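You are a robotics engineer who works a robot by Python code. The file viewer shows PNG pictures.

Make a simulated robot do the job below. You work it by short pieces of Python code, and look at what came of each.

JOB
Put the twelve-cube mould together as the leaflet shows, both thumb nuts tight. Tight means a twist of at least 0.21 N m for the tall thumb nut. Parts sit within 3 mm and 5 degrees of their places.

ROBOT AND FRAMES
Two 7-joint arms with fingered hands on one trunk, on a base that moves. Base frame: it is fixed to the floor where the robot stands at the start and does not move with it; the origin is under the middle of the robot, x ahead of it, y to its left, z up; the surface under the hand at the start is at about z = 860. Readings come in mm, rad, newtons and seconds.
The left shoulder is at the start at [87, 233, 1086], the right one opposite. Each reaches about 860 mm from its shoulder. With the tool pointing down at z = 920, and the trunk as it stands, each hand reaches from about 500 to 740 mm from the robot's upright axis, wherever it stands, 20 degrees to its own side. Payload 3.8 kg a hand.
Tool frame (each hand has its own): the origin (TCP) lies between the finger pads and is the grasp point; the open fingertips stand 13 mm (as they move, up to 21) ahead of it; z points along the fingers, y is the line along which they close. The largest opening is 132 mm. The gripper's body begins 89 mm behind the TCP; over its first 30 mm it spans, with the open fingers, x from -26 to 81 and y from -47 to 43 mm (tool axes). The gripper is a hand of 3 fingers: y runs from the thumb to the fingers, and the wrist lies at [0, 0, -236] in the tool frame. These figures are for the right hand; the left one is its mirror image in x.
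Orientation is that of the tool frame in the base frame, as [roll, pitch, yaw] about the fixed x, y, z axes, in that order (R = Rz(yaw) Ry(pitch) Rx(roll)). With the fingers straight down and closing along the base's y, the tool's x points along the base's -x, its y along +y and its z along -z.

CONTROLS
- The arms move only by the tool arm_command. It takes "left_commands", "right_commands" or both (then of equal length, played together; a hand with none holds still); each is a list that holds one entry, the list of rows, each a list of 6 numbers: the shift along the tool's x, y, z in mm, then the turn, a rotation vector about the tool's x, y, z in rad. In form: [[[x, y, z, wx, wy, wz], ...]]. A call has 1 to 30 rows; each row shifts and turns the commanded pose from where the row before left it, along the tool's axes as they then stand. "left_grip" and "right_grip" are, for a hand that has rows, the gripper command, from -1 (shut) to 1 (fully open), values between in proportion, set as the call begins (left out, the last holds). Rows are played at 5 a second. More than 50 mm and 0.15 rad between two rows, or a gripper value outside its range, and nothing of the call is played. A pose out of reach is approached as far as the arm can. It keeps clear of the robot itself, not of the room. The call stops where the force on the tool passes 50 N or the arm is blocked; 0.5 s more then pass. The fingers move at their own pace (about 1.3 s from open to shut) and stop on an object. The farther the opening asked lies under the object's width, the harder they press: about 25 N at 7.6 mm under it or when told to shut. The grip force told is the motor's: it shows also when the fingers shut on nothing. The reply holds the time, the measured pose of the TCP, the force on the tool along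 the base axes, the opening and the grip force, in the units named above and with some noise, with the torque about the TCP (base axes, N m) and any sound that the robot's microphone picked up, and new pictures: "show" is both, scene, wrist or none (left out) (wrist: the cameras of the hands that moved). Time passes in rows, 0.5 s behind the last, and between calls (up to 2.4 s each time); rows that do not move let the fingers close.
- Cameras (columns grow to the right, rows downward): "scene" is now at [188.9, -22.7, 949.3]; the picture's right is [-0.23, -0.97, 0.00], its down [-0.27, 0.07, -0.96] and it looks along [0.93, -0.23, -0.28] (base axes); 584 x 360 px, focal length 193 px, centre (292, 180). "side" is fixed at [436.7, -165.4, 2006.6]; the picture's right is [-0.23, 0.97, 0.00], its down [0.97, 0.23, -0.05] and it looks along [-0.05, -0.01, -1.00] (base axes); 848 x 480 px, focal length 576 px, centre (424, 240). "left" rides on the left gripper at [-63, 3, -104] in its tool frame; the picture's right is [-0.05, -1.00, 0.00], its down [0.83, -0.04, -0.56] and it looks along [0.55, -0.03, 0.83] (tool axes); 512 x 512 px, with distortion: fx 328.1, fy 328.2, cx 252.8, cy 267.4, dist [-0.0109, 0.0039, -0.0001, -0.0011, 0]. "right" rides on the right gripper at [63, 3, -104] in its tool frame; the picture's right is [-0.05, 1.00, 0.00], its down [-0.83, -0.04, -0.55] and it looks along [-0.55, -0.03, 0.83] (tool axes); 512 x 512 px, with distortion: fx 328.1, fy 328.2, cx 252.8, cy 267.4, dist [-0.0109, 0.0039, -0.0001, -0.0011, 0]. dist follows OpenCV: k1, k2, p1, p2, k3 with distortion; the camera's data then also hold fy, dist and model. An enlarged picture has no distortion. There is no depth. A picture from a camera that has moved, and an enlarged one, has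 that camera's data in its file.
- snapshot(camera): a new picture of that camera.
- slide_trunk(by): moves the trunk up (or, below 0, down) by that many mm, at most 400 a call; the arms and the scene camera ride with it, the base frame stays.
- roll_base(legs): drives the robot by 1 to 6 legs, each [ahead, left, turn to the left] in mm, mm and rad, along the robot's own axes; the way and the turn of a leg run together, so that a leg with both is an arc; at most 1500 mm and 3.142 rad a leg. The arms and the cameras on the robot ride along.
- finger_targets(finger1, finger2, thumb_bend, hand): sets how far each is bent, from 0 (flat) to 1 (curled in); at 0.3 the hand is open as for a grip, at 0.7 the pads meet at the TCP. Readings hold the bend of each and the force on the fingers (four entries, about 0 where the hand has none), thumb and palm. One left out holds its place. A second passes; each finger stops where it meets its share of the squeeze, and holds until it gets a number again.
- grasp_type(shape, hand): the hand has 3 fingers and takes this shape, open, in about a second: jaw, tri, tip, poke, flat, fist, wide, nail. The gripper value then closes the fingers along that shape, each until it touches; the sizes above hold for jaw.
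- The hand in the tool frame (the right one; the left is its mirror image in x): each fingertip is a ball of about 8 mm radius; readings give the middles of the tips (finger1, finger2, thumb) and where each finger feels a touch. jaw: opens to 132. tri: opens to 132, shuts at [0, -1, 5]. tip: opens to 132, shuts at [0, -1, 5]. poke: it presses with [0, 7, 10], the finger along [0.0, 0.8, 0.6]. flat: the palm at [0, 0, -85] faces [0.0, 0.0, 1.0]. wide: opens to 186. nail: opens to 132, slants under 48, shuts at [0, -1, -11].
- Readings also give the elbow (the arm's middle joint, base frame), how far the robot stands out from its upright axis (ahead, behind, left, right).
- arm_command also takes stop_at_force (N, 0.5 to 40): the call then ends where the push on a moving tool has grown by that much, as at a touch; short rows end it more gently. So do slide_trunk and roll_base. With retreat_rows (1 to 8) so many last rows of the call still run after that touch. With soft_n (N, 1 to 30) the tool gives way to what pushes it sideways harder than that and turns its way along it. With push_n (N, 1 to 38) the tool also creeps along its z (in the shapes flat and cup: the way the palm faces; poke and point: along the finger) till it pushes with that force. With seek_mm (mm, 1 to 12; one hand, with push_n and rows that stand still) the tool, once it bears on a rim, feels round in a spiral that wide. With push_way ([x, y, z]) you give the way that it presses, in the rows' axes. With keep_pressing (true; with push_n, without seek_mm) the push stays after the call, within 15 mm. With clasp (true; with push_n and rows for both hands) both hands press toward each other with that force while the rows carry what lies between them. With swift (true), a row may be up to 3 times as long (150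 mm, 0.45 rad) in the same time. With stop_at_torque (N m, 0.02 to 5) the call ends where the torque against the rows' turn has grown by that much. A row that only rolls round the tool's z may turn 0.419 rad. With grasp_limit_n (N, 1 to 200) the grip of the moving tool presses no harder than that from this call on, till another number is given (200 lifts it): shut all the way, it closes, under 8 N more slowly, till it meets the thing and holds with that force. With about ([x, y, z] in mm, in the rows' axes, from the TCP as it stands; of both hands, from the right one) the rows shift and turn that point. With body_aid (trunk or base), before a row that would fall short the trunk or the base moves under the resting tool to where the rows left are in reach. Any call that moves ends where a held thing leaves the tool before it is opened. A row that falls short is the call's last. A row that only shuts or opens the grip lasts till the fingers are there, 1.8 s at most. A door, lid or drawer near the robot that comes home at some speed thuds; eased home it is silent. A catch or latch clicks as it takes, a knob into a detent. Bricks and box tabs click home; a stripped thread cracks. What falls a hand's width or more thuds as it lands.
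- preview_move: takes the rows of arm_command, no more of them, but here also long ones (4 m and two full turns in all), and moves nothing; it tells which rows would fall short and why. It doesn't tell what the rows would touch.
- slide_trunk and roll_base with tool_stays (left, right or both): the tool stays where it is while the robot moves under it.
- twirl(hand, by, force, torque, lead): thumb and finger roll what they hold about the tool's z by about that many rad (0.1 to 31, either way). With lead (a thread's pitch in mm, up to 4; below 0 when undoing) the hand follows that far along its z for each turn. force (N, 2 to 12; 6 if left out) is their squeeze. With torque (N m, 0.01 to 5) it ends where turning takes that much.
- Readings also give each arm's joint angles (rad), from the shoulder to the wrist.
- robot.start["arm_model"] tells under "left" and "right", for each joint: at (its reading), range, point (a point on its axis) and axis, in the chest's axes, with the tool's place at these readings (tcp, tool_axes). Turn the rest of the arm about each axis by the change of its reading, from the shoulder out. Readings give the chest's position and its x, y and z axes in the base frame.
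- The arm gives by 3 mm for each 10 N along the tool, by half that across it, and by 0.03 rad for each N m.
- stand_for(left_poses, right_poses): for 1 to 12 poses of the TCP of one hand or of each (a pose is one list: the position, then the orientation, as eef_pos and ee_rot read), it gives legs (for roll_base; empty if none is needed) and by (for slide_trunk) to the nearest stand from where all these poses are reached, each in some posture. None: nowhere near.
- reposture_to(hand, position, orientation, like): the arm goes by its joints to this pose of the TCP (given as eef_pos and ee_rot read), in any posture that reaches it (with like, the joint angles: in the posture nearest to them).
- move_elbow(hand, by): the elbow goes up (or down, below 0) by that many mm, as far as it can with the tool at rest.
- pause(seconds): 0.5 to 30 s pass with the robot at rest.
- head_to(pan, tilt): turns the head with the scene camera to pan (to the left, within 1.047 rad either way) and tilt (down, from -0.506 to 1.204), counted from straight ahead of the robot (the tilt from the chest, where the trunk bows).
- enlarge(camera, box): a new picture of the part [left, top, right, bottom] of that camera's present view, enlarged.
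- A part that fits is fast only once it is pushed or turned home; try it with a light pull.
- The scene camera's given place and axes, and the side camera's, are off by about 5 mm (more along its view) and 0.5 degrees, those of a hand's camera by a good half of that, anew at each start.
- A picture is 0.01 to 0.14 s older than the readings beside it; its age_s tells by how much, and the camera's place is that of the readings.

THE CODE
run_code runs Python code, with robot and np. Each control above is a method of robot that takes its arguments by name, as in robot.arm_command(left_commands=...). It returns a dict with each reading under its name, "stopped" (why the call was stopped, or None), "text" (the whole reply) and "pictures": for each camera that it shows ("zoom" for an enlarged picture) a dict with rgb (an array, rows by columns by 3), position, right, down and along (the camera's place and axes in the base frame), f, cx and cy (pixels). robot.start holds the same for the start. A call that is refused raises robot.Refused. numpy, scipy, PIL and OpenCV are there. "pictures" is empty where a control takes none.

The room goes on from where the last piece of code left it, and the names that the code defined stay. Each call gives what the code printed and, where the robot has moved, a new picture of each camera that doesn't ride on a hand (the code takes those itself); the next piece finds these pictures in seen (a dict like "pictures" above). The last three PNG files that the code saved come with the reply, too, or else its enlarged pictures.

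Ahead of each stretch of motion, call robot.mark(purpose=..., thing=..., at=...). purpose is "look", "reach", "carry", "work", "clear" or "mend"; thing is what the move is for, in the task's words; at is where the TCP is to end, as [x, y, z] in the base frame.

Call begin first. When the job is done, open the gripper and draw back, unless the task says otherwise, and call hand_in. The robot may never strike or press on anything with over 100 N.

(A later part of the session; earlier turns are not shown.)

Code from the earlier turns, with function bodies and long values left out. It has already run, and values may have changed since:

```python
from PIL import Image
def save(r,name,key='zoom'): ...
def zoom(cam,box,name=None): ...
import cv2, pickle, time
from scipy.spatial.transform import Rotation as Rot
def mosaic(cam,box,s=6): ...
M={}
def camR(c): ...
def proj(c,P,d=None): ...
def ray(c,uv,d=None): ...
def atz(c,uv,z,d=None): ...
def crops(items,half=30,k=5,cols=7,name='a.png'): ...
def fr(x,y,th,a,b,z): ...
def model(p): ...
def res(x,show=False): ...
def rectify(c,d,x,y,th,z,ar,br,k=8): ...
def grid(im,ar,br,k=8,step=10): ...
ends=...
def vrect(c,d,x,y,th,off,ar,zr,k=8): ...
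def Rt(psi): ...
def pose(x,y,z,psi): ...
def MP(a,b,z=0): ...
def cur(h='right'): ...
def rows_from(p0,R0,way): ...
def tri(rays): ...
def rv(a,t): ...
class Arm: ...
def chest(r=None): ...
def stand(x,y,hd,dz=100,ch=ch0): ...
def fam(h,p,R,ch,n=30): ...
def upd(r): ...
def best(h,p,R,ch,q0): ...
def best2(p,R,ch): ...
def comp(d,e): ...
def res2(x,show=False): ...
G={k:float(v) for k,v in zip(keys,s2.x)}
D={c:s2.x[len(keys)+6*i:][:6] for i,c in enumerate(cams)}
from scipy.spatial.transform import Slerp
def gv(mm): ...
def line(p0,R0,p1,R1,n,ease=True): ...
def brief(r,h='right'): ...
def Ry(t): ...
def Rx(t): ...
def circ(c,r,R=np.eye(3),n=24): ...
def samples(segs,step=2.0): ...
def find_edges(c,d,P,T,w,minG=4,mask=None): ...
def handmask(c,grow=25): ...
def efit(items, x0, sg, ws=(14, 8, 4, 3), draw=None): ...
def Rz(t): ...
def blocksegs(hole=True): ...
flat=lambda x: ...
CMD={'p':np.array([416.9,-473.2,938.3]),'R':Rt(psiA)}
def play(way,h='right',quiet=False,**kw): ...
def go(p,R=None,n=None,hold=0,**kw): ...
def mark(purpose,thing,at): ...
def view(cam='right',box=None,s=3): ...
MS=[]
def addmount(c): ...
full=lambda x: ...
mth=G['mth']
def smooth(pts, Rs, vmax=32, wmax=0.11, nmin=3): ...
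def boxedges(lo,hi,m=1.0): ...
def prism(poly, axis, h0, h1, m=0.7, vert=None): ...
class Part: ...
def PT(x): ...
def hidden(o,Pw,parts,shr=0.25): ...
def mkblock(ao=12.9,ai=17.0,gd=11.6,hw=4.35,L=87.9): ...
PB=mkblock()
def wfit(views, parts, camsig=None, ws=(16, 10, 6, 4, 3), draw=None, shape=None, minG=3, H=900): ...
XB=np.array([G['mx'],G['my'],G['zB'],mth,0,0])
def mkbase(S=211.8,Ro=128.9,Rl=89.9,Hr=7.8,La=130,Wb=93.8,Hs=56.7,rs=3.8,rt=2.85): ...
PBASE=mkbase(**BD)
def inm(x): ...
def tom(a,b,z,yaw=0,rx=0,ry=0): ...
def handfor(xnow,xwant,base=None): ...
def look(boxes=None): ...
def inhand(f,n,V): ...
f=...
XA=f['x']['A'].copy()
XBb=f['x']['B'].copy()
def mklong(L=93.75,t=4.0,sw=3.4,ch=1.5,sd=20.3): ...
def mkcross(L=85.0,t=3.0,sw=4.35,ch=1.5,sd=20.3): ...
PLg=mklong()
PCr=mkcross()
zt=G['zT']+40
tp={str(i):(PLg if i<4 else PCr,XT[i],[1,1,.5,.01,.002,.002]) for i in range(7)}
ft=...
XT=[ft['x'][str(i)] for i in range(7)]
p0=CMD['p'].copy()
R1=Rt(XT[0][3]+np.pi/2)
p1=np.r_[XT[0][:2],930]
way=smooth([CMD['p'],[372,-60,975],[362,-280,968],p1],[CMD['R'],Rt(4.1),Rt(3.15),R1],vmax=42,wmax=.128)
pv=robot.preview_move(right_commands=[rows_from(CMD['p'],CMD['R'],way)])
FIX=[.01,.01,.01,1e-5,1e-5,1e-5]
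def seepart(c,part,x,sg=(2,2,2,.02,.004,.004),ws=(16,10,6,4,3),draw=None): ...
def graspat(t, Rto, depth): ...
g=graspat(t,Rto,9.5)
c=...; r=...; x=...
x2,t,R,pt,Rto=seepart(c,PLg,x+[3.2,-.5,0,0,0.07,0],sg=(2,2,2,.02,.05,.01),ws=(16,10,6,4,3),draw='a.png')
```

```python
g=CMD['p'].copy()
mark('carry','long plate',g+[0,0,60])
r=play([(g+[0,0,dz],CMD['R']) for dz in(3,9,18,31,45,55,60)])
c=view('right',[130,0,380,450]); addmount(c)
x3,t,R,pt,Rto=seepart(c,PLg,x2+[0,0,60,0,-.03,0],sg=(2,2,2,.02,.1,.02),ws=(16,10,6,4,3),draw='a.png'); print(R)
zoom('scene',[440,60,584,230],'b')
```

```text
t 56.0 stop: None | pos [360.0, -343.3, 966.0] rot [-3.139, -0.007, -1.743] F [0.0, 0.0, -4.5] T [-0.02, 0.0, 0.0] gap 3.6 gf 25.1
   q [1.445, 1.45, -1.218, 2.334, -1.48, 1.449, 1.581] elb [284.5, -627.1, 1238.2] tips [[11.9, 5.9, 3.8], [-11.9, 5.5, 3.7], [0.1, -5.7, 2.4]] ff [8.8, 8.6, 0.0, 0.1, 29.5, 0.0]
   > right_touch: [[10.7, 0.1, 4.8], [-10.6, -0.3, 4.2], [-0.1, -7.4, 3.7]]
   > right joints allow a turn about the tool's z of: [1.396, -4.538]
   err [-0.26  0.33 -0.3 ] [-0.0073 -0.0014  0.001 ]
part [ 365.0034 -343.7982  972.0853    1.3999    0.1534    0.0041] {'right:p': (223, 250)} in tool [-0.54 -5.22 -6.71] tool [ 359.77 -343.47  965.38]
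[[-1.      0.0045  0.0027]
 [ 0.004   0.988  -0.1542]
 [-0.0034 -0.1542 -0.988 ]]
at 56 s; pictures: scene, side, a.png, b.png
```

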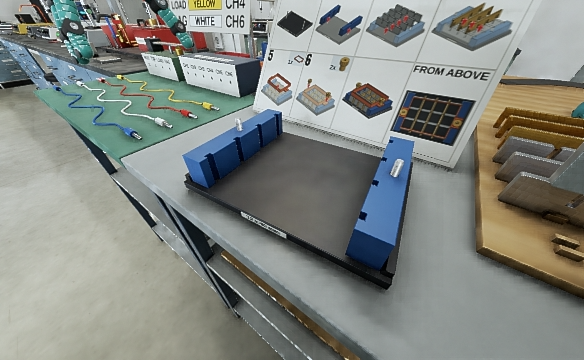

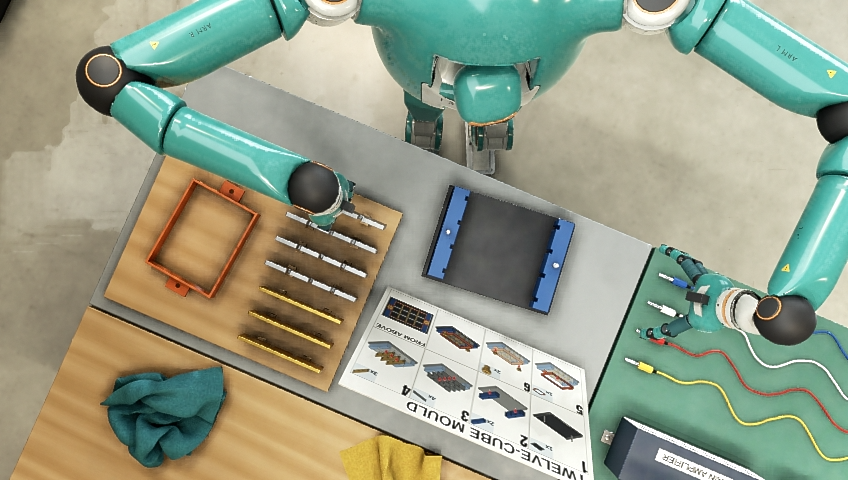

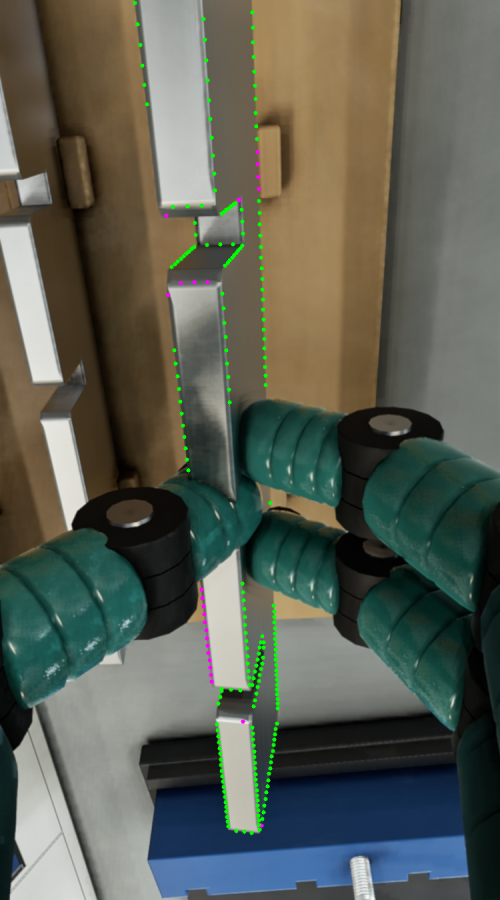

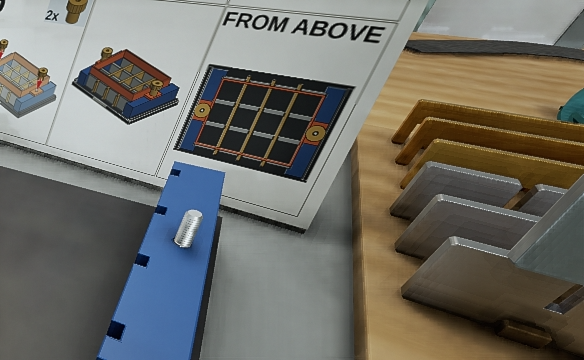

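```python
def gpose(bn,z):
    # long plate pose between the grooves nominally at b=bn, top at height z over the base
    ta,Ra=PT(XA); tb,Rb=PT(XBb); pa=ta+Ra@[11.6,bn,0]; pb=tb+Rb@[11.6,-bn,0]; m=(pa+pb)/2
    return np.r_[m[:2],XB[2]+z,np.arctan2(*(pb-pa)[1::-1]),0,0],np.linalg.norm(pb-pa)
print([ (inm(gpose(b,40)[0]).round(4),gpose(b,40)[1]) for b in(-72,-24,24,72)])
xw=gpose(-72,85)[0]; p,R=handfor(x3,xw)
Rm=Slerp([0,1],Rot.from_matrix([CMD['R'],R]))
way=smooth([CMD['p'],[385,-220,978],p+[-4,-35,10],p],[CMD['R'],Rm(.45).as_matrix(),R,R],vmax=38)
pv=robot.preview_move(right_commands=[rows_from(CMD['p'],CMD['R'],way)]); print(len(way),pv['text'])
SIGF=[.15,.15,.1,.001,.0005,.0005]
def state(extra,boxes=None,ws=(16,10,6,4,3),draw='a.png',fixed={}):
    V=look({'left':([120,190,420,430],4),'scene':([170,70,450,310],5),**(boxes or {})})
    parts={'base':(PBASE,XB,None),'A':(PB,XA,SIGF),'B':(PB,XBb,SIGF),**fixed,**extra}
    f=wfit(V,parts,ws=ws,draw=draw,H=700)
    for n in parts:
        if n!='base': print(n,inm(f['x'][n]).round(4), f['sd'][n] if n in extra else '')
    print({k:v for k,v in f['st'].items() if k.split(':')[1] in extra})
    return f,V
if 'every row' in pv['text']:
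    mark('carry','long plate',p)
    r=play(way)
    f,V=state({'p':(PLg,xw,[2,2,2,.02,.05,.02])}); print(inm(xw))
```

```text
[(array([ -0.0924, -71.8458,  40.    ,  -0.0046,   0.    ,   0.    ]), np.float64(188.48478783637375)), (array([  0.0364, -23.846 ,  40.    ,  -0.0046,   0.    ,   0.    ]), np.float64(188.53781282274707)), (array([ 0.1651, 24.1538, 40.    , -0.0046,  0.    ,  0.    ]), np.float64(188.59083834035283)), (array([ 0.2939, 72.1536, 40.    , -0.0046,  0.    ,  0.    ]), np.float64(188.6438643887431))]
9 every row is in reach
right fingertips at the last pose, as now bent (base frame): [[427.0, -48.0, 949.0], [429.0, -24.0, 950.0], [439.0, -37.0, 953.0]]
t 58.3 stop: None | pos [432.2, -35.8, 953.0] rot [-2.991, -0.001, -1.658] F [0.1, -0.7, -4.1] T [0.04, 0.01, 0.01] gap 2.6 gf 25.1
   q [1.726, 0.456, -1.342, 1.531, -1.679, 1.529, 1.719] elb [381.1, -330.2, 1204.7] tips [[11.8, 5.1, 2.6], [-11.4, 4.7, 3.0], [0.1, -5.7, 2.4]] ff [8.8, 9.0, 0.0, 0.0, 30.1, 0.0]
   > right_touch: [[10.9, 0.0, 5.2], [-10.7, 0.4, 2.9], [0.4, -6.8, 4.1]]
   > right joints allow a turn about the tool's z of: [1.222, -4.712]
   err [-1.39  0.48 -2.25] [-0.0051  0.0033 -0.0037]
A [-105.8012    0.5148   39.601    -0.0023   -0.0011    0.0005] 
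B [105.8659  -0.3957  39.7214   3.1384   0.001    0.0019] 
p [ -1.1861 -70.8607  83.9051  -0.0075   0.0209  -0.0016] [0.1036 0.0854 0.0782 0.0009 0.0018 0.0009]
{'right:p': (195, 248), 'left:p': (208, 227), 'scene:p': (303, 343)}
[ -0.0924 -71.8458  85.      -0.0046   0.       0.    ]
at 58 s; pictures: scene, side
```

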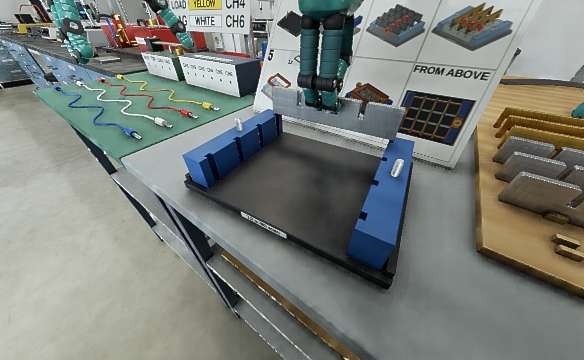

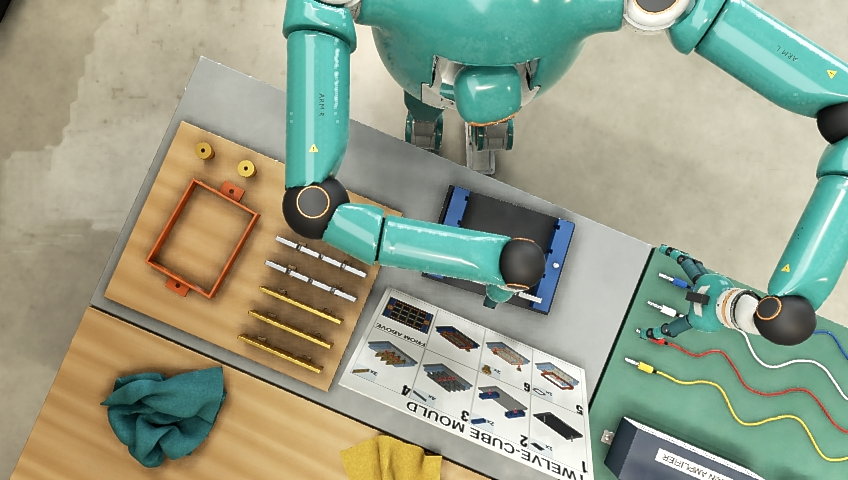

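```python
XA=(XA+f['x']['A'])/2; XBb=(XBb+f['x']['B'])/2; DL={k:f['d'][k] for k in('left','scene')}
xw=gpose(-72,81.0)[0]; p,R=handfor(f['x']['p'],xw)
mark('carry','long plate',p)
r=go(p,R,n=2)
SB={'side':([410,175,590,325],6)}
f,V=state({'p':(PLg,xw,[2,2,2,.02,.05,.02])},boxes=SB); print(inm(xw))
def endcrops(f,V,xp,half=90,name='b.png',L=93):
    t,R=PT(xp); tiles=[]
    for k in(-1,1):
        row=[]
        for v in V:
            uv=proj(V[v],t+R@[k*L,0,-38],f['d'][v])[0]; im=cv2.copyMakeBorder(V[v]['rgb'],2000,2000,2000,2000,cv2.BORDER_CONSTANT); u,w=np.clip(uv,-1800,3000).astype(int)+2000
            tl=im[w-half:w+half,u-half:u+half]
            if tl.shape[:2]!=(2*half,2*half): tl=np.zeros((2*half,2*half,3),np.uint8)
            row.append(cv2.resize(tl,(450,450),interpolation=cv2.INTER_CUBIC))
        tiles.append(np.hstack(row))
    Image.fromarray(np.vstack(tiles)).save(name)
endcrops(f,V,f['x']['p'])
```

```text
t 59.0 stop: None | pos [433.6, -35.3, 951.0] rot [-2.971, -0.003, -1.648] F [0.0, -0.2, -3.8] T [0.01, 0.05, 0.02] gap 2.7 gf 24.9
   q [1.73, 0.452, -1.353, 1.536, -1.698, 1.525, 1.723] elb [383.7, -331.5, 1207.1] tips [[11.8, 5.1, 2.6], [-11.4, 4.7, 3.0], [0.1, -5.7, 2.4]] ff [9.1, 9.2, 0.0, 0.0, 30.6, 0.0]
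   > right_touch: [[10.3, -0.2, 5.0], [-10.7, -0.2, 4.1], [0.5, -7.0, 4.2]]
   > right joints allow a turn about the tool's z of: [1.222, -4.712]
   err [-1.21  0.03 -1.29] [-0.0055  0.0042  0.0033]
A [-105.7441    0.5349   39.6204   -0.0025   -0.0011    0.0005] 
B [105.8768  -0.3157  39.7461   3.1387   0.001    0.0018] 
p [ -0.2708 -72.8606  81.9793   0.0009  -0.0002   0.0016] [0.0781 0.0778 0.0701 0.0007 0.0015 0.0008]
{'right:p': (204, 253), 'left:p': (217, 235), 'scene:p': (308, 332), 'side:p': (210, 220)}
[ -0.1293 -71.8905  81.      -0.0045   0.       0.    ]
at 59 s; pictures: scene, side, b.png
```

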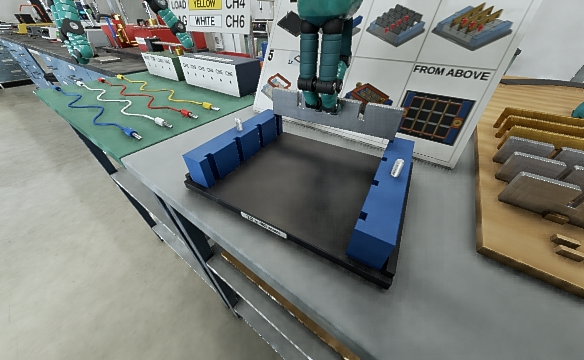

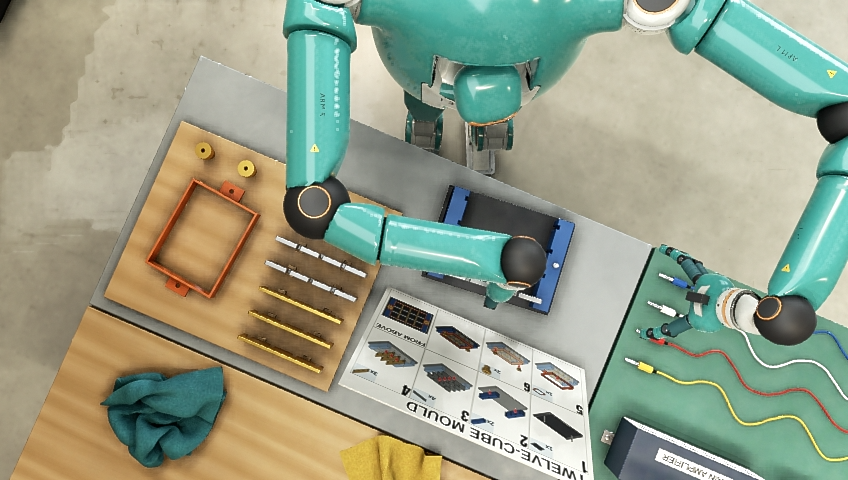

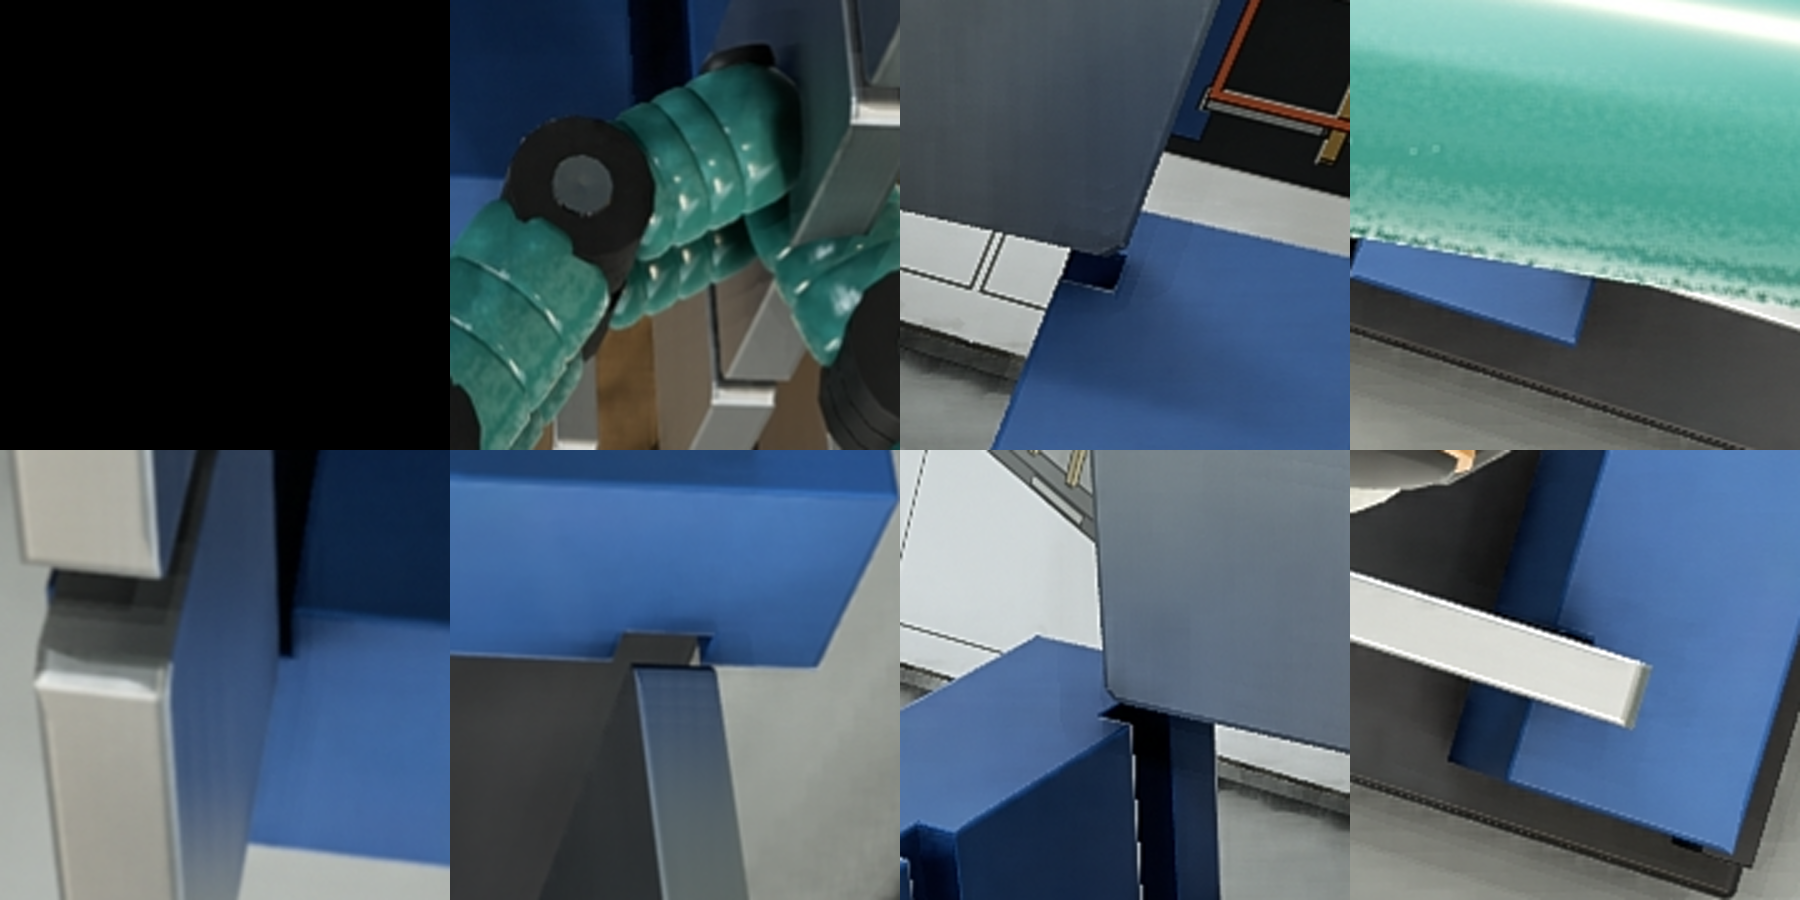

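```python
XA=(2*XA+f['x']['A'])/3; XBb=(2*XBb+f['x']['B'])/3; DL={k:f['d'][k] for k in('left','scene','side')}
xw=gpose(-72,81.3)[0]; p,R=handfor(f['x']['p'],xw)
mark('carry','long plate',p+[0,0,-41.6])
way=[(p+[0,0,-dz],R) for dz in(0,0.7,1.5,2.4,3.5,5,7,10,14,19,24,29,33,37,40,42,43.5)]
r=play(way,stop_at_force=4)
def expect(xp,p_old):
    x=np.array(xp,float).copy(); x[2]+=cur()[0][2]-p_old; return x
xg=xw.copy(); xg[2]=max(XB[2]+39.7,cur()[0][2]+7.5)
f,V=state({'p':(PLg,xg,[2,2,3,.02,.05,.03])},boxes=SB); print(inm(xw))
endcrops(f,V,f['x']['p'])
```

```text
t 63.0 stop: stopped in row 17 (right hand): the force on the tool changed by as much as was asked; the commanded pose now lies on the row's line, as far along as the tool got | pos [433.4, -35.5, 908.1] rot [-2.971, -0.002, -1.658] F [-0.6, -0.6, -2.1] T [0.01, 0.02, 0.01] gap 2.2 gf 24.6
   q [1.67, 0.422, -1.398, 1.518, -1.759, 1.471, 1.738] elb [383.8, -327.6, 1182.5] tips [[11.8, 5.1, 2.6], [-11.4, 4.7, 3.0], [0.1, -5.7, 2.4]] ff [9.5, 9.3, 0.0, 0.1, 32.3, 0.0]
   > right_touch: [[10.9, 0.4, 4.9], [-10.5, -0.2, 3.9], [-0.3, -7.6, 4.5]]
   > right joints allow a turn about the tool's z of: [1.222, -4.712]
   > stopped in row 17 (right hand): the force on the tool changed by as much as was asked; the commanded pose now lies on the row's line, as far along as the tool got
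   err [0. 0. 0.] [0. 0. 0.]
A [-105.73      0.5589   39.6178   -0.0023   -0.0013    0.0005] 
B [105.8643  -0.1924  39.7472   3.1384   0.0008   0.0017] 
p [  0.3908 -72.1009  39.5054  -0.0039   0.0157  -0.0027] [0.0664 0.0874 0.0995 0.0007 0.0031 0.0012]
{'right:p': (161, 192), 'left:p': (134, 159), 'scene:p': (122, 187), 'side:p': (172, 178)}
[ -0.1288 -71.8894  81.3     -0.0044   0.       0.    ]
at 63 s; pictures: scene, side, b.png
```

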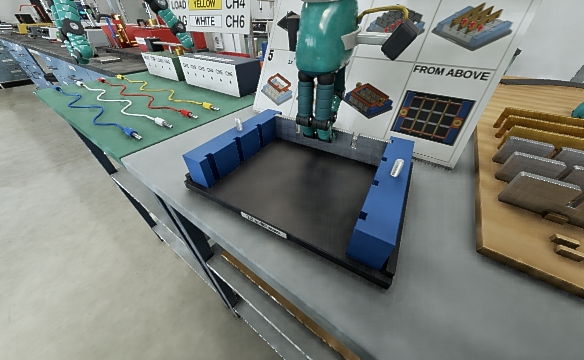

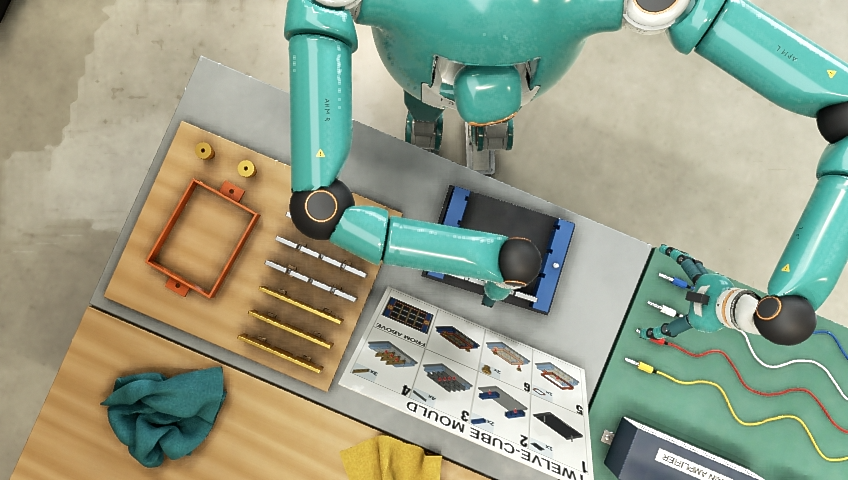

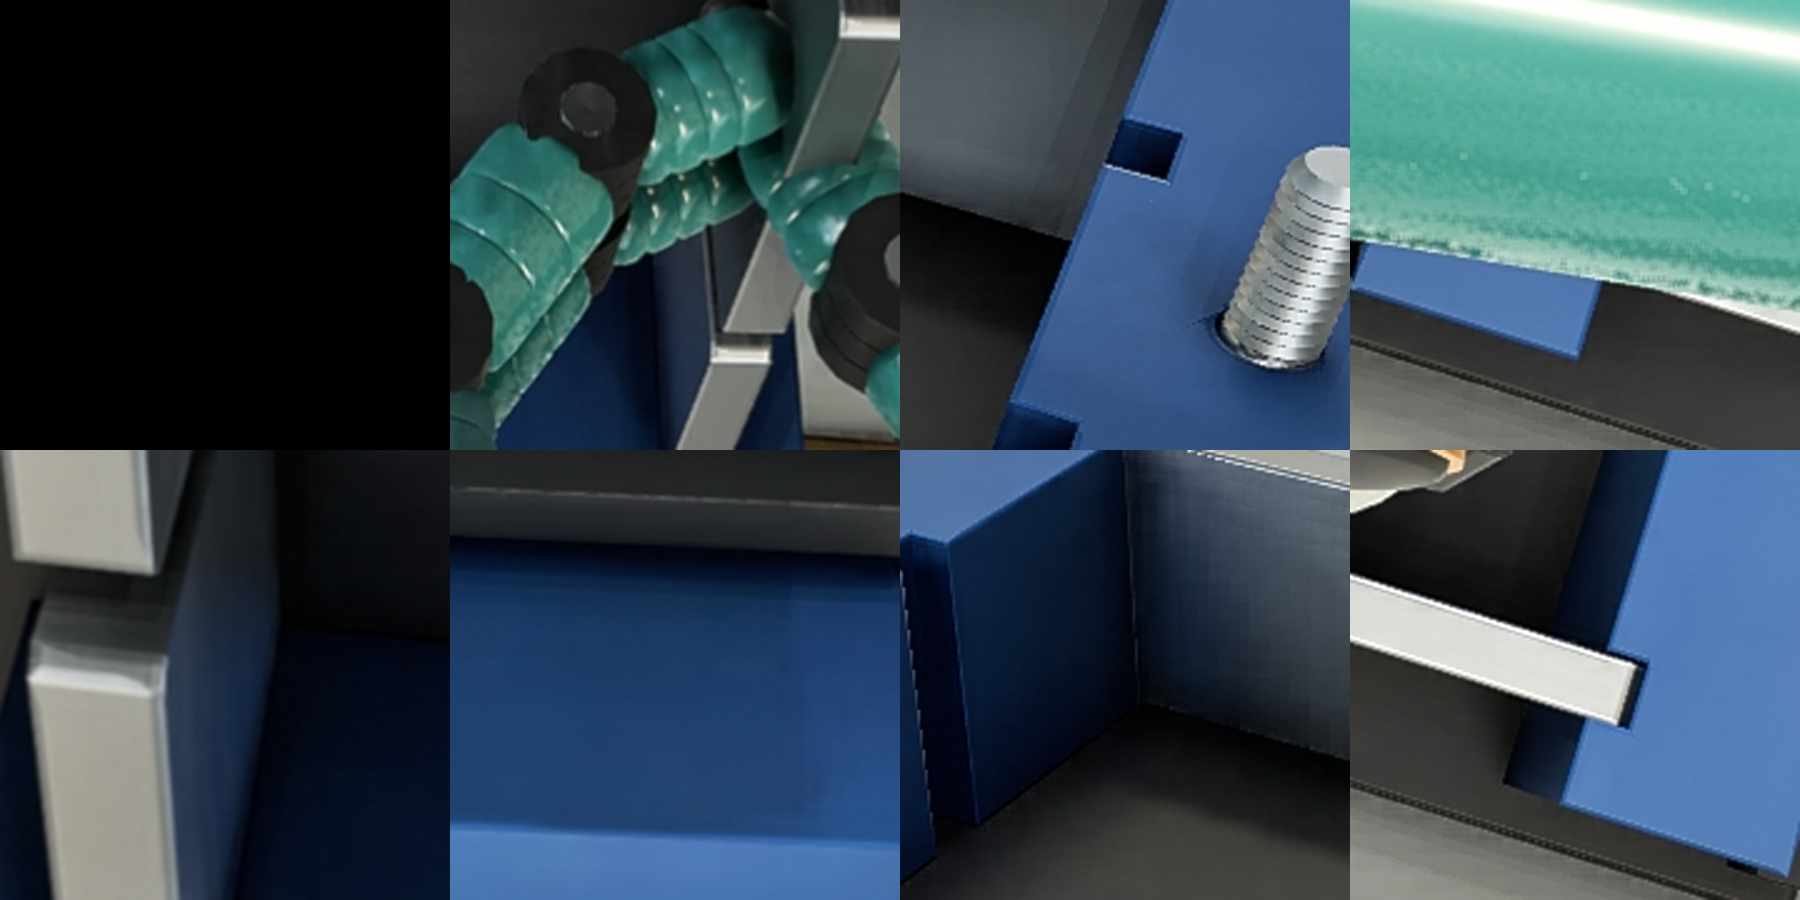

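```python
XP={-72:f['x']['p'].copy()}
def truepose(V):
    c=V['right']; m=np.mean(MS,0); Rm=Rot.from_rotvec(m[3:]).as_matrix(); Rtool=camR(c)@Rm.T; return c['position']-Rtool@m[:3],Rtool
print(truepose(V)[0],CMD['p'])
CMD['p']=np.r_[p[:2],CMD['p'][2]]; CMD['R']=R
mark('clear','long plate',CMD['p'])
r=go(CMD['p'],n=1,right_grip=gv(28))
zoom('right',[170,180,340,350],'b')
```

```text
[433.7043 -34.9887 907.7913] [433.4 -35.5 908.1]
t 64.7 stop: None | pos [433.9, -35.5, 908.0] rot [-2.971, -0.002, -1.658] F [-1.1, 0.3, 0.0] T [0.0, 0.01, -0.05] gap 34.3 gf 0.1
   q [1.67, 0.421, -1.398, 1.517, -1.761, 1.471, 1.738] elb [383.8, -327.6, 1182.5] tips [[11.8, 22.5, 5.1], [-11.7, 20.8, 4.4], [-0.5, -31.2, 5.1]] ff [0.0, 0.1, 0.0, 0.0, 0.0, 0.0]
   > left_mean force: [0.01, 0.0, 0.0]
   > right_mean force: [-3.6, -0.18, -1.6]
   > right joints allow a turn about the tool's z of: [1.222, -4.712]
   err [ 0.05 -0.42 -0.1 ] [-0.0061  0.0041 -0.0014]
at 65 s; pictures: scene, side, b.png
```

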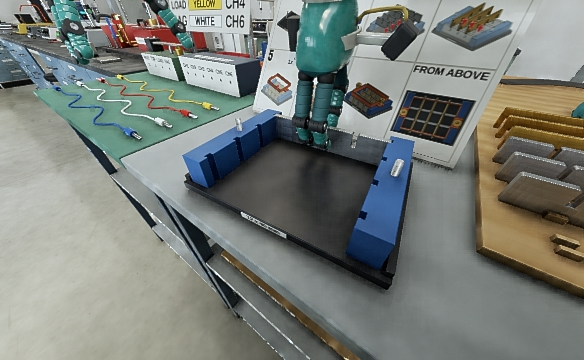

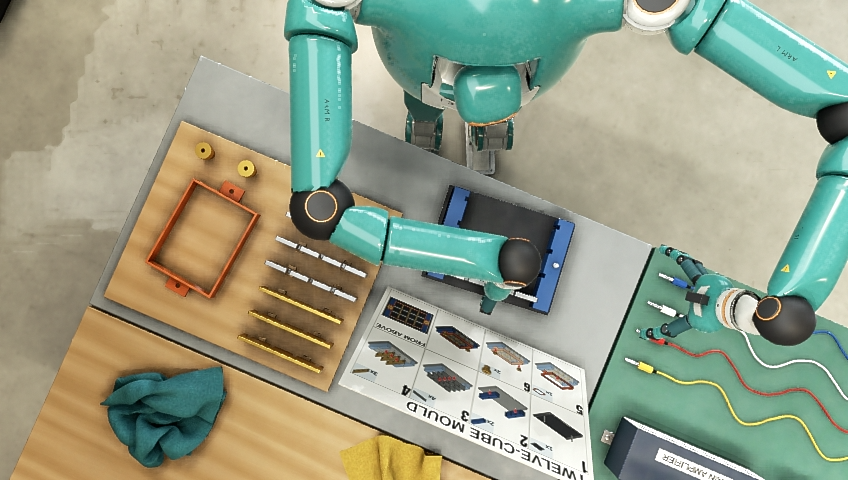

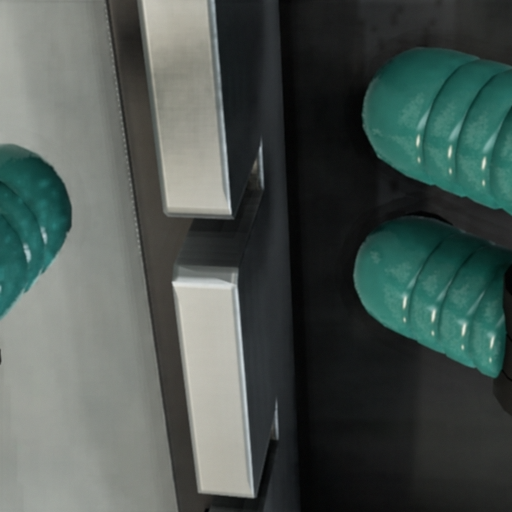

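```python
def fetch(i,part,offx,name,gap=18,lift=42):
    R1=Rt(XT[i][3]+np.pi/2); p1=np.r_[XT[i][:2],930]+R1@[offx,0,0]; p0=CMD['p'].copy()
    Rm=Slerp([0,1],Rot.from_matrix([CMD['R'],R1]))
    xm=min((p0[0]+p1[0])/2,425)
    pts=[p0,p0+[0,0,lift],[xm,-215,972],p1+[-.25*max(0,p1[0]-430),.2*max(0,p1[0]-430)+25,30],p1]
    way=smooth(pts,[CMD['R'],CMD['R'],Rm(.5).as_matrix(),R1,R1],vmax=42,wmax=.128)
    pv=robot.preview_move(right_commands=[rows_from(CMD['p'],CMD['R'],way)]); print(len(way),pv['text'][:300])
    assert 'every row' in pv['text']
    mark('reach',name,p1)
    r=play(way,right_grip=gv(gap))
    c=view('right',[130,0,380,450]); addmount(c)
    return seepart(c,part,XT[i],draw='a.png')
def descend(t,Rto,offx,depth,part,x,name):
    g=CMD['p']+Rto@(t-np.array([-offx,0,4.0-depth]))
    mark('reach',name,g)
    r=go(g,n=3,stop_at_force=5); assert r['stopped'] is None
    c=view('right',[130,0,380,450]); addmount(c)
    return seepart(c,part,x,draw='a.png')
x,t,R,pt,Rto=fetch(1,PLg,6.2,'long plate')
x,t,R,pt,Rto=descend(t,Rto,6.2,9.5,PLg,x,'long plate')
```

```text
12 every row is in reach
right fingertips at the last pose, as now bent (base frame): [[382.0, -367.0, 927.0], [387.0, -344.0, 927.0], [436.0, -364.0, 927.0]]
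t 67.6 stop: None | pos [406.6, -358.2, 931.1] rot [-3.14, -0.004, -1.742] F [0.3, 0.4, 0.0] T [-0.01, -0.01, 0.01] gap 17.8 gf 0.2
   q [1.365, 1.419, -1.251, 2.166, -1.555, 1.398, 1.426] elb [288.6, -624.7, 1216.8] tips [[12.9, 16.5, 5.0], [-11.9, 15.5, 5.7], [-0.4, -18.4, 4.5]] ff [0.0, 0.0, 0.1, 0.0, 0.0, 0.0]
   > right joints allow a turn about the tool's z of: [1.571, -4.363]
   err [-0.17  0.98  1.1 ] [-0.0042 -0.0009  0.0021]
part [ 408.5024 -353.3897  912.388     1.3987   -0.004     0.003 ] {'right:p': (299, 356)} in tool [-6.68 -1.42 18.71] tool [ 405.95 -359.67  931.11]
t 69.0 stop: None | pos [406.4, -358.4, 907.8] rot [-3.14, -0.006, -1.742] F [-0.9, 0.4, 0.5] T [-0.01, -0.03, 0.02] gap 17.8 gf 0.1
   q [1.323, 1.391, -1.274, 2.15, -1.613, 1.365, 1.433] elb [289.2, -626.0, 1208.0] tips [[12.9, 16.5, 5.0], [-11.9, 15.5, 5.7], [-0.4, -18.4, 4.5]] ff [0.0, 0.0, 0.0, 0.1, 0.0, 0.1]
   > right joints allow a turn about the tool's z of: [1.571, -4.363]
   err [-1.85  0.63  2.01] [-0.0062 -0.0005  0.0021]
part [ 409.0554 -352.9396  913.3686    1.3985    0.0052    0.0065] {'right:p': (278, 347)} in tool [-5.16 -0.31 -5.79] tool [ 407.87 -358.    907.61]
at 69 s; pictures: scene, side, a.png
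```

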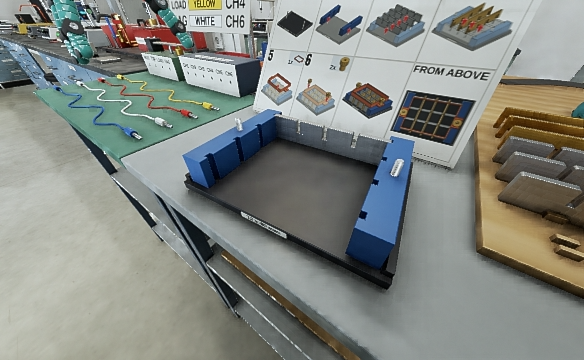

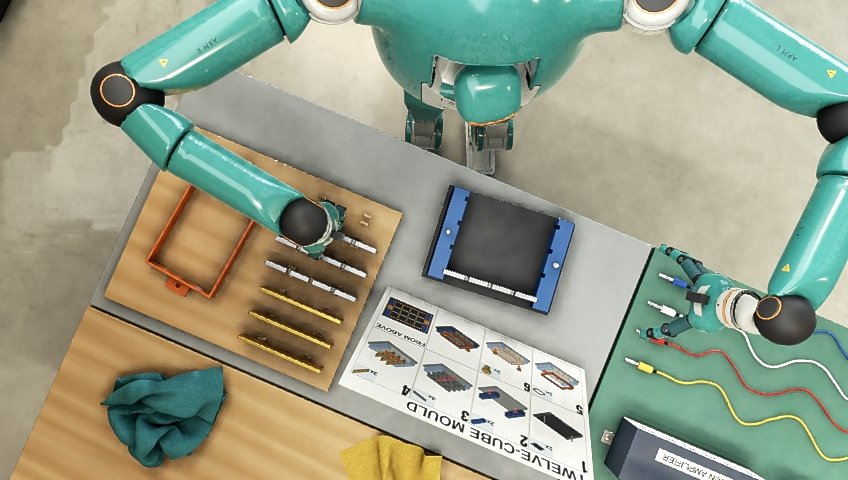

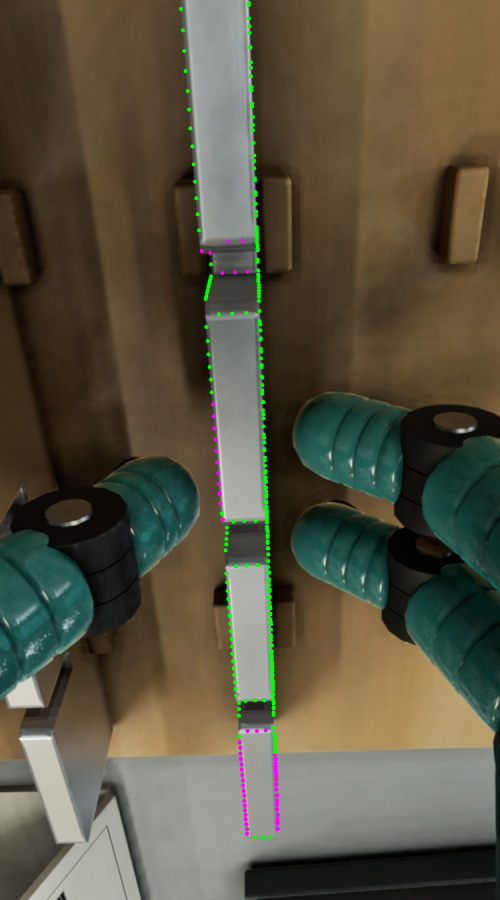

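```python
g=CMD['p']+Rto@[1.8,-.2,0]
mark('reach','long plate',g)
r=go(g,n=1,quiet=True)
r=go(g,n=1,right_grip=-1,grasp_limit_n=20)
c=view('right',[130,0,380,450]); addmount(c)
x,t,R,pt,Rto=seepart(c,PLg,x,sg=(2,2,2,.02,.05,.01),draw='a.png'); print(R)
```

```text
t 71.4 stop: None | pos [405.7, -359.8, 908.3] rot [3.141, -0.004, -1.742] F [0.3, -0.8, -1.6] T [-0.03, 0.03, 0.04] gap 4.4 gf 19.6
   q [1.319, 1.398, -1.272, 2.154, -1.611, 1.361, 1.429] elb [289.4, -629.3, 1209.9] tips [[12.2, 9.5, 4.6], [-11.9, 9.5, 5.0], [0.3, -10.0, 3.4]] ff [9.2, 9.1, 0.1, 0.0, 17.9, 0.0]
   > left_mean force: [0.04, -0.01, -0.2]
   > right_mean force: [-0.41, 0.11, 0.15]
   > right_touch: [[11.8, 4.1, 4.6], [-12.3, 3.5, 5.5], [0.4, -4.1, 3.6]]
   > right joints allow a turn about the tool's z of: [1.571, -4.363]
   err [-2.44  1.03  2.5 ] [-0.0038  0.0013  0.0021]
part [ 407.7587 -353.2447  915.1144    1.3997    0.006     0.0119] {'right:p': (202, 288)} in tool [-7.63 -0.39 -6.09] tool [ 406.08 -360.73  909.06]
[[-1.     -0.0008 -0.0069]
 [-0.0007  1.     -0.0075]
 [ 0.0069 -0.0074 -0.9999]]
at 71 s; pictures: scene, side, a.png
```

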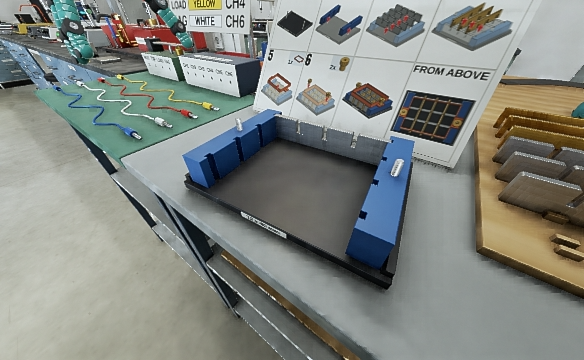

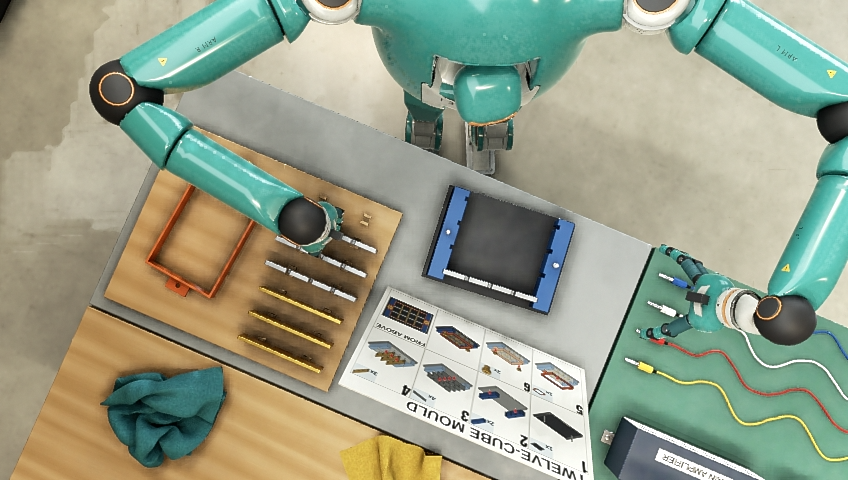

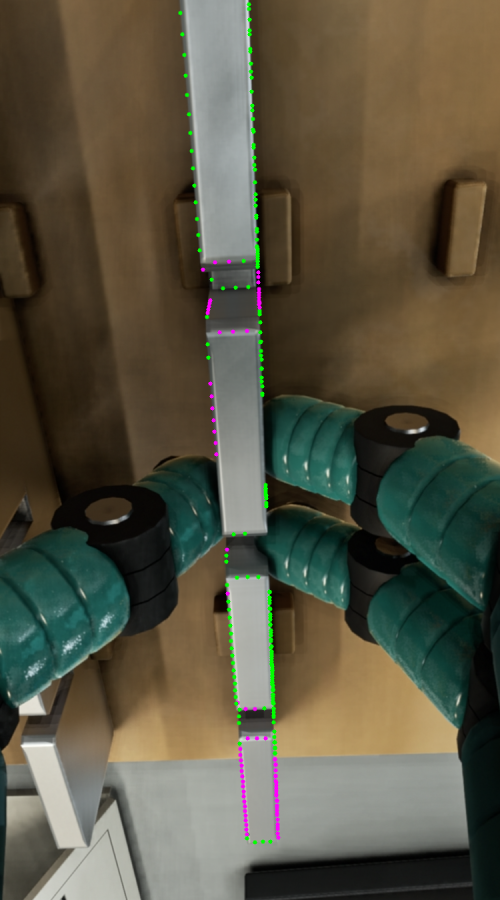

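```python
def carry(x,xw,name,zmid=980,lift=50):
    p,R=handfor(x,xw); p0=CMD['p'].copy(); Rm=Slerp([0,1],Rot.from_matrix([CMD['R'],R]))
    xm=min((p0[0]+p[0])/2,405)
    pts=[p0,p0+[0,0,lift]]; Rs=[CMD['R'],CMD['R']]
    if p0[0]>470: pts.append([(p0[0]+xm)/2-10,p0[1]+35,zmid-5]); Rs.append(Rm(.25).as_matrix())
    pts+=[[xm,-215,zmid],p+[(xm-p[0])*.1,-35,12],p]; Rs+=[Rm(.6).as_matrix(),R,R]
    way=smooth(pts,Rs,vmax=38,wmax=.12)
    pv=robot.preview_move(right_commands=[rows_from(CMD['p'],CMD['R'],way)]); print(len(way),pv['text'][:300])
    assert 'every row' in pv['text']
    mark('carry',name,p)
    return play(way)
def seated(): return {('L%d'%b):(PLg,XP[b],[.2,.2,.1,.001,.005,.001]) for b in XP}
def keep(f):
    global XA,XBb,DL
    XA=(XA+f['x']['A'])/2; XBb=(XBb+f['x']['B'])/2; DL={k:f['d'][k] for k in('left','scene','side') if k in f['d']}
    for b in XP:
        if 'L%d'%b in f['x']: XP[b]=f['x']['L%d'%b]
x[2]-=1.2; x[5]=0.004
xw=gpose(-24,85)[0]
r=carry(x,xw,'long plate')
f,V=state({'p':(PLg,xw,[2,2,2,.02,.05,.02])},boxes=SB,fixed=seated()); print(inm(xw))
```

```text
13 every row is in reach
right fingertips at the last pose, as now bent (base frame): [[380.0, -51.0, 949.0], [382.0, -27.0, 949.0], [400.0, -40.0, 951.0]]
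t 74.6 stop: None | pos [390.9, -38.5, 954.7] rot [-3.138, 0.0, -1.659] F [-0.4, 0.3, -5.4] T [-0.02, -0.01, -0.01] gap 4.3 gf 20.2
   q [1.702, 0.468, -1.302, 1.576, -1.555, 1.543, 1.738] elb [382.3, -338.4, 1196.5] tips [[12.2, 9.5, 4.6], [-11.9, 9.5, 5.0], [0.3, -10.0, 3.4]] ff [9.1, 8.7, 0.0, 0.1, 17.5, 0.0]
   > right_touch: [[11.0, 3.4, 4.9], [-12.0, 3.7, 4.9], [0.3, -4.3, 4.8]]
   > right joints allow a turn about the tool's z of: [1.222, -4.712]
   err [0.2  1.19 1.14] [-0.0038  0.0028 -0.0047]
A [-105.6447    0.1939   39.6762   -0.0042   -0.001     0.0003] 
B [105.8261  -0.2442  39.7204   3.1383   0.0008   0.0018] 
L-72 [  0.2763 -72.2744  39.5347  -0.0021   0.0107  -0.0024] 
p [  0.1898 -25.1481  83.5094  -0.0045  -0.05     0.0394] [0.0742 0.0764 0.0761 0.0006 0.0019 0.0009]
{'right:p': (134, 173), 'left:p': (221, 250), 'scene:p': (256, 320), 'side:p': (43, 49)}
[  0.0014 -23.8896  85.      -0.0044   0.       0.    ]
at 75 s; pictures: scene, side
```

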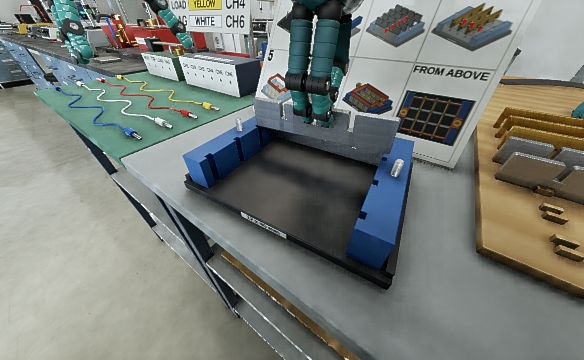

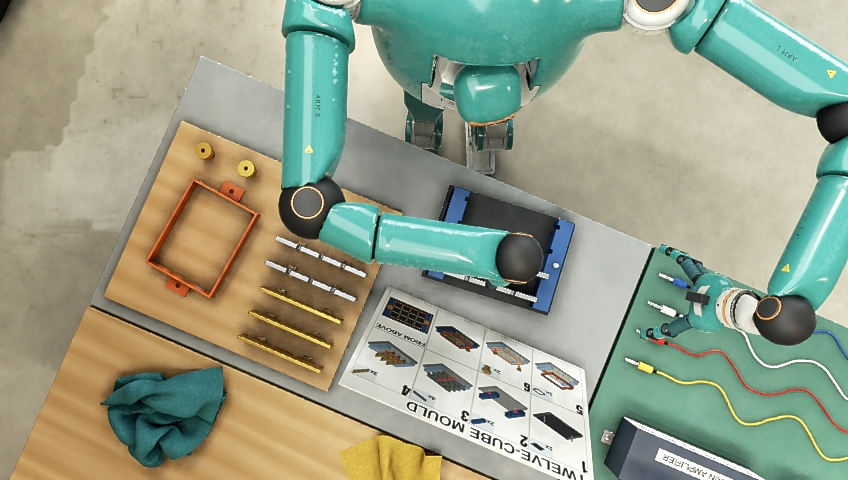

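```python
def keep(f):
    global XA,XBb,DL
    XA=f['x']['A'].copy(); XBb=f['x']['B'].copy(); DL={k:f['d'][k] for k in('left','scene','side') if k in f['d']}
    for b in XP:
        if 'L%d'%b in f['x']: XP[b]=f['x']['L%d'%b]
SIGF=[.25,.25,.1,.002,.0005,.0005]
keep(f)
def ends_off(xp,bn):
    # lateral offset and height of the two foot ends against their grooves
    t,R=PT(xp); out=[]
    for k,X in((-1,XA),(1,XBb)):
        tb,Rb=PT(X); q=Rb.T@(t+R@[k*91.5,0,-40]-tb); out.append((round(float((q[1]+k*bn)*-k),2),round(float(q[2]),2),round(float(q[0]-2.25-11.6),2)))
    print('A end (b off, height, end gap)',out[0],' B end',out[1]); return out
ends_off(f['x']['p'],-24)
xw=gpose(-24,81.8)[0]; p,R=handfor(f['x']['p'],xw)
mark('carry','long plate',p)
r=go(p,R,n=2)
f,V=state({'p':(PLg,xw,[2,2,2,.02,.05,.02])},boxes=SB,fixed=seated()); keep(f); ends_off(f['x']['p'],-24)
endcrops(f,V,f['x']['p'])
```

```text
A end (b off, height, end gap) (-2.79, 7.49, -0.92)  B end (-3.44, 0.27, 1.85)
t 76.0 stop: None | pos [389.4, -39.2, 953.0] rot [3.104, 0.039, -1.657] F [-0.5, 0.3, -4.8] T [-0.03, 0.04, 0.0] gap 4.3 gf 19.9
   q [1.67, 0.492, -1.281, 1.588, -1.541, 1.513, 1.717] elb [385.0, -347.0, 1192.3] tips [[12.2, 9.5, 4.6], [-11.9, 9.5, 5.0], [0.3, -10.0, 3.4]] ff [9.1, 8.6, 0.0, 0.0, 17.6, 0.0]
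   > right_touch: [[10.9, 3.1, 4.4], [-12.0, 3.9, 4.2], [-0.7, -3.0, 3.9]]
   > right joints allow a turn about the tool's z of: [1.222, -4.712]
   err [0.13 0.3  1.46] [-0.0048 -0.0061 -0.0044]
A [-105.6174   -0.0219   39.6946   -0.0046   -0.0009    0.0003] 
B [105.8236  -0.2484  39.7155   3.1382   0.0008   0.0017] 
L-72 [  0.2579 -72.3415  39.5509  -0.0012   0.007   -0.0023] 
p [  0.2352 -23.2606  81.6681  -0.004   -0.0116   0.0001] [0.077  0.0749 0.0734 0.0006 0.002  0.0009]
{'right:p': (142, 175), 'left:p': (222, 245), 'scene:p': (260, 328), 'side:p': (36, 59)}
A end (b off, height, end gap) (0.73, 1.97, 0.6)  B end (0.11, 1.95, 0.16)
at 76 s; pictures: scene, side, b.png
```

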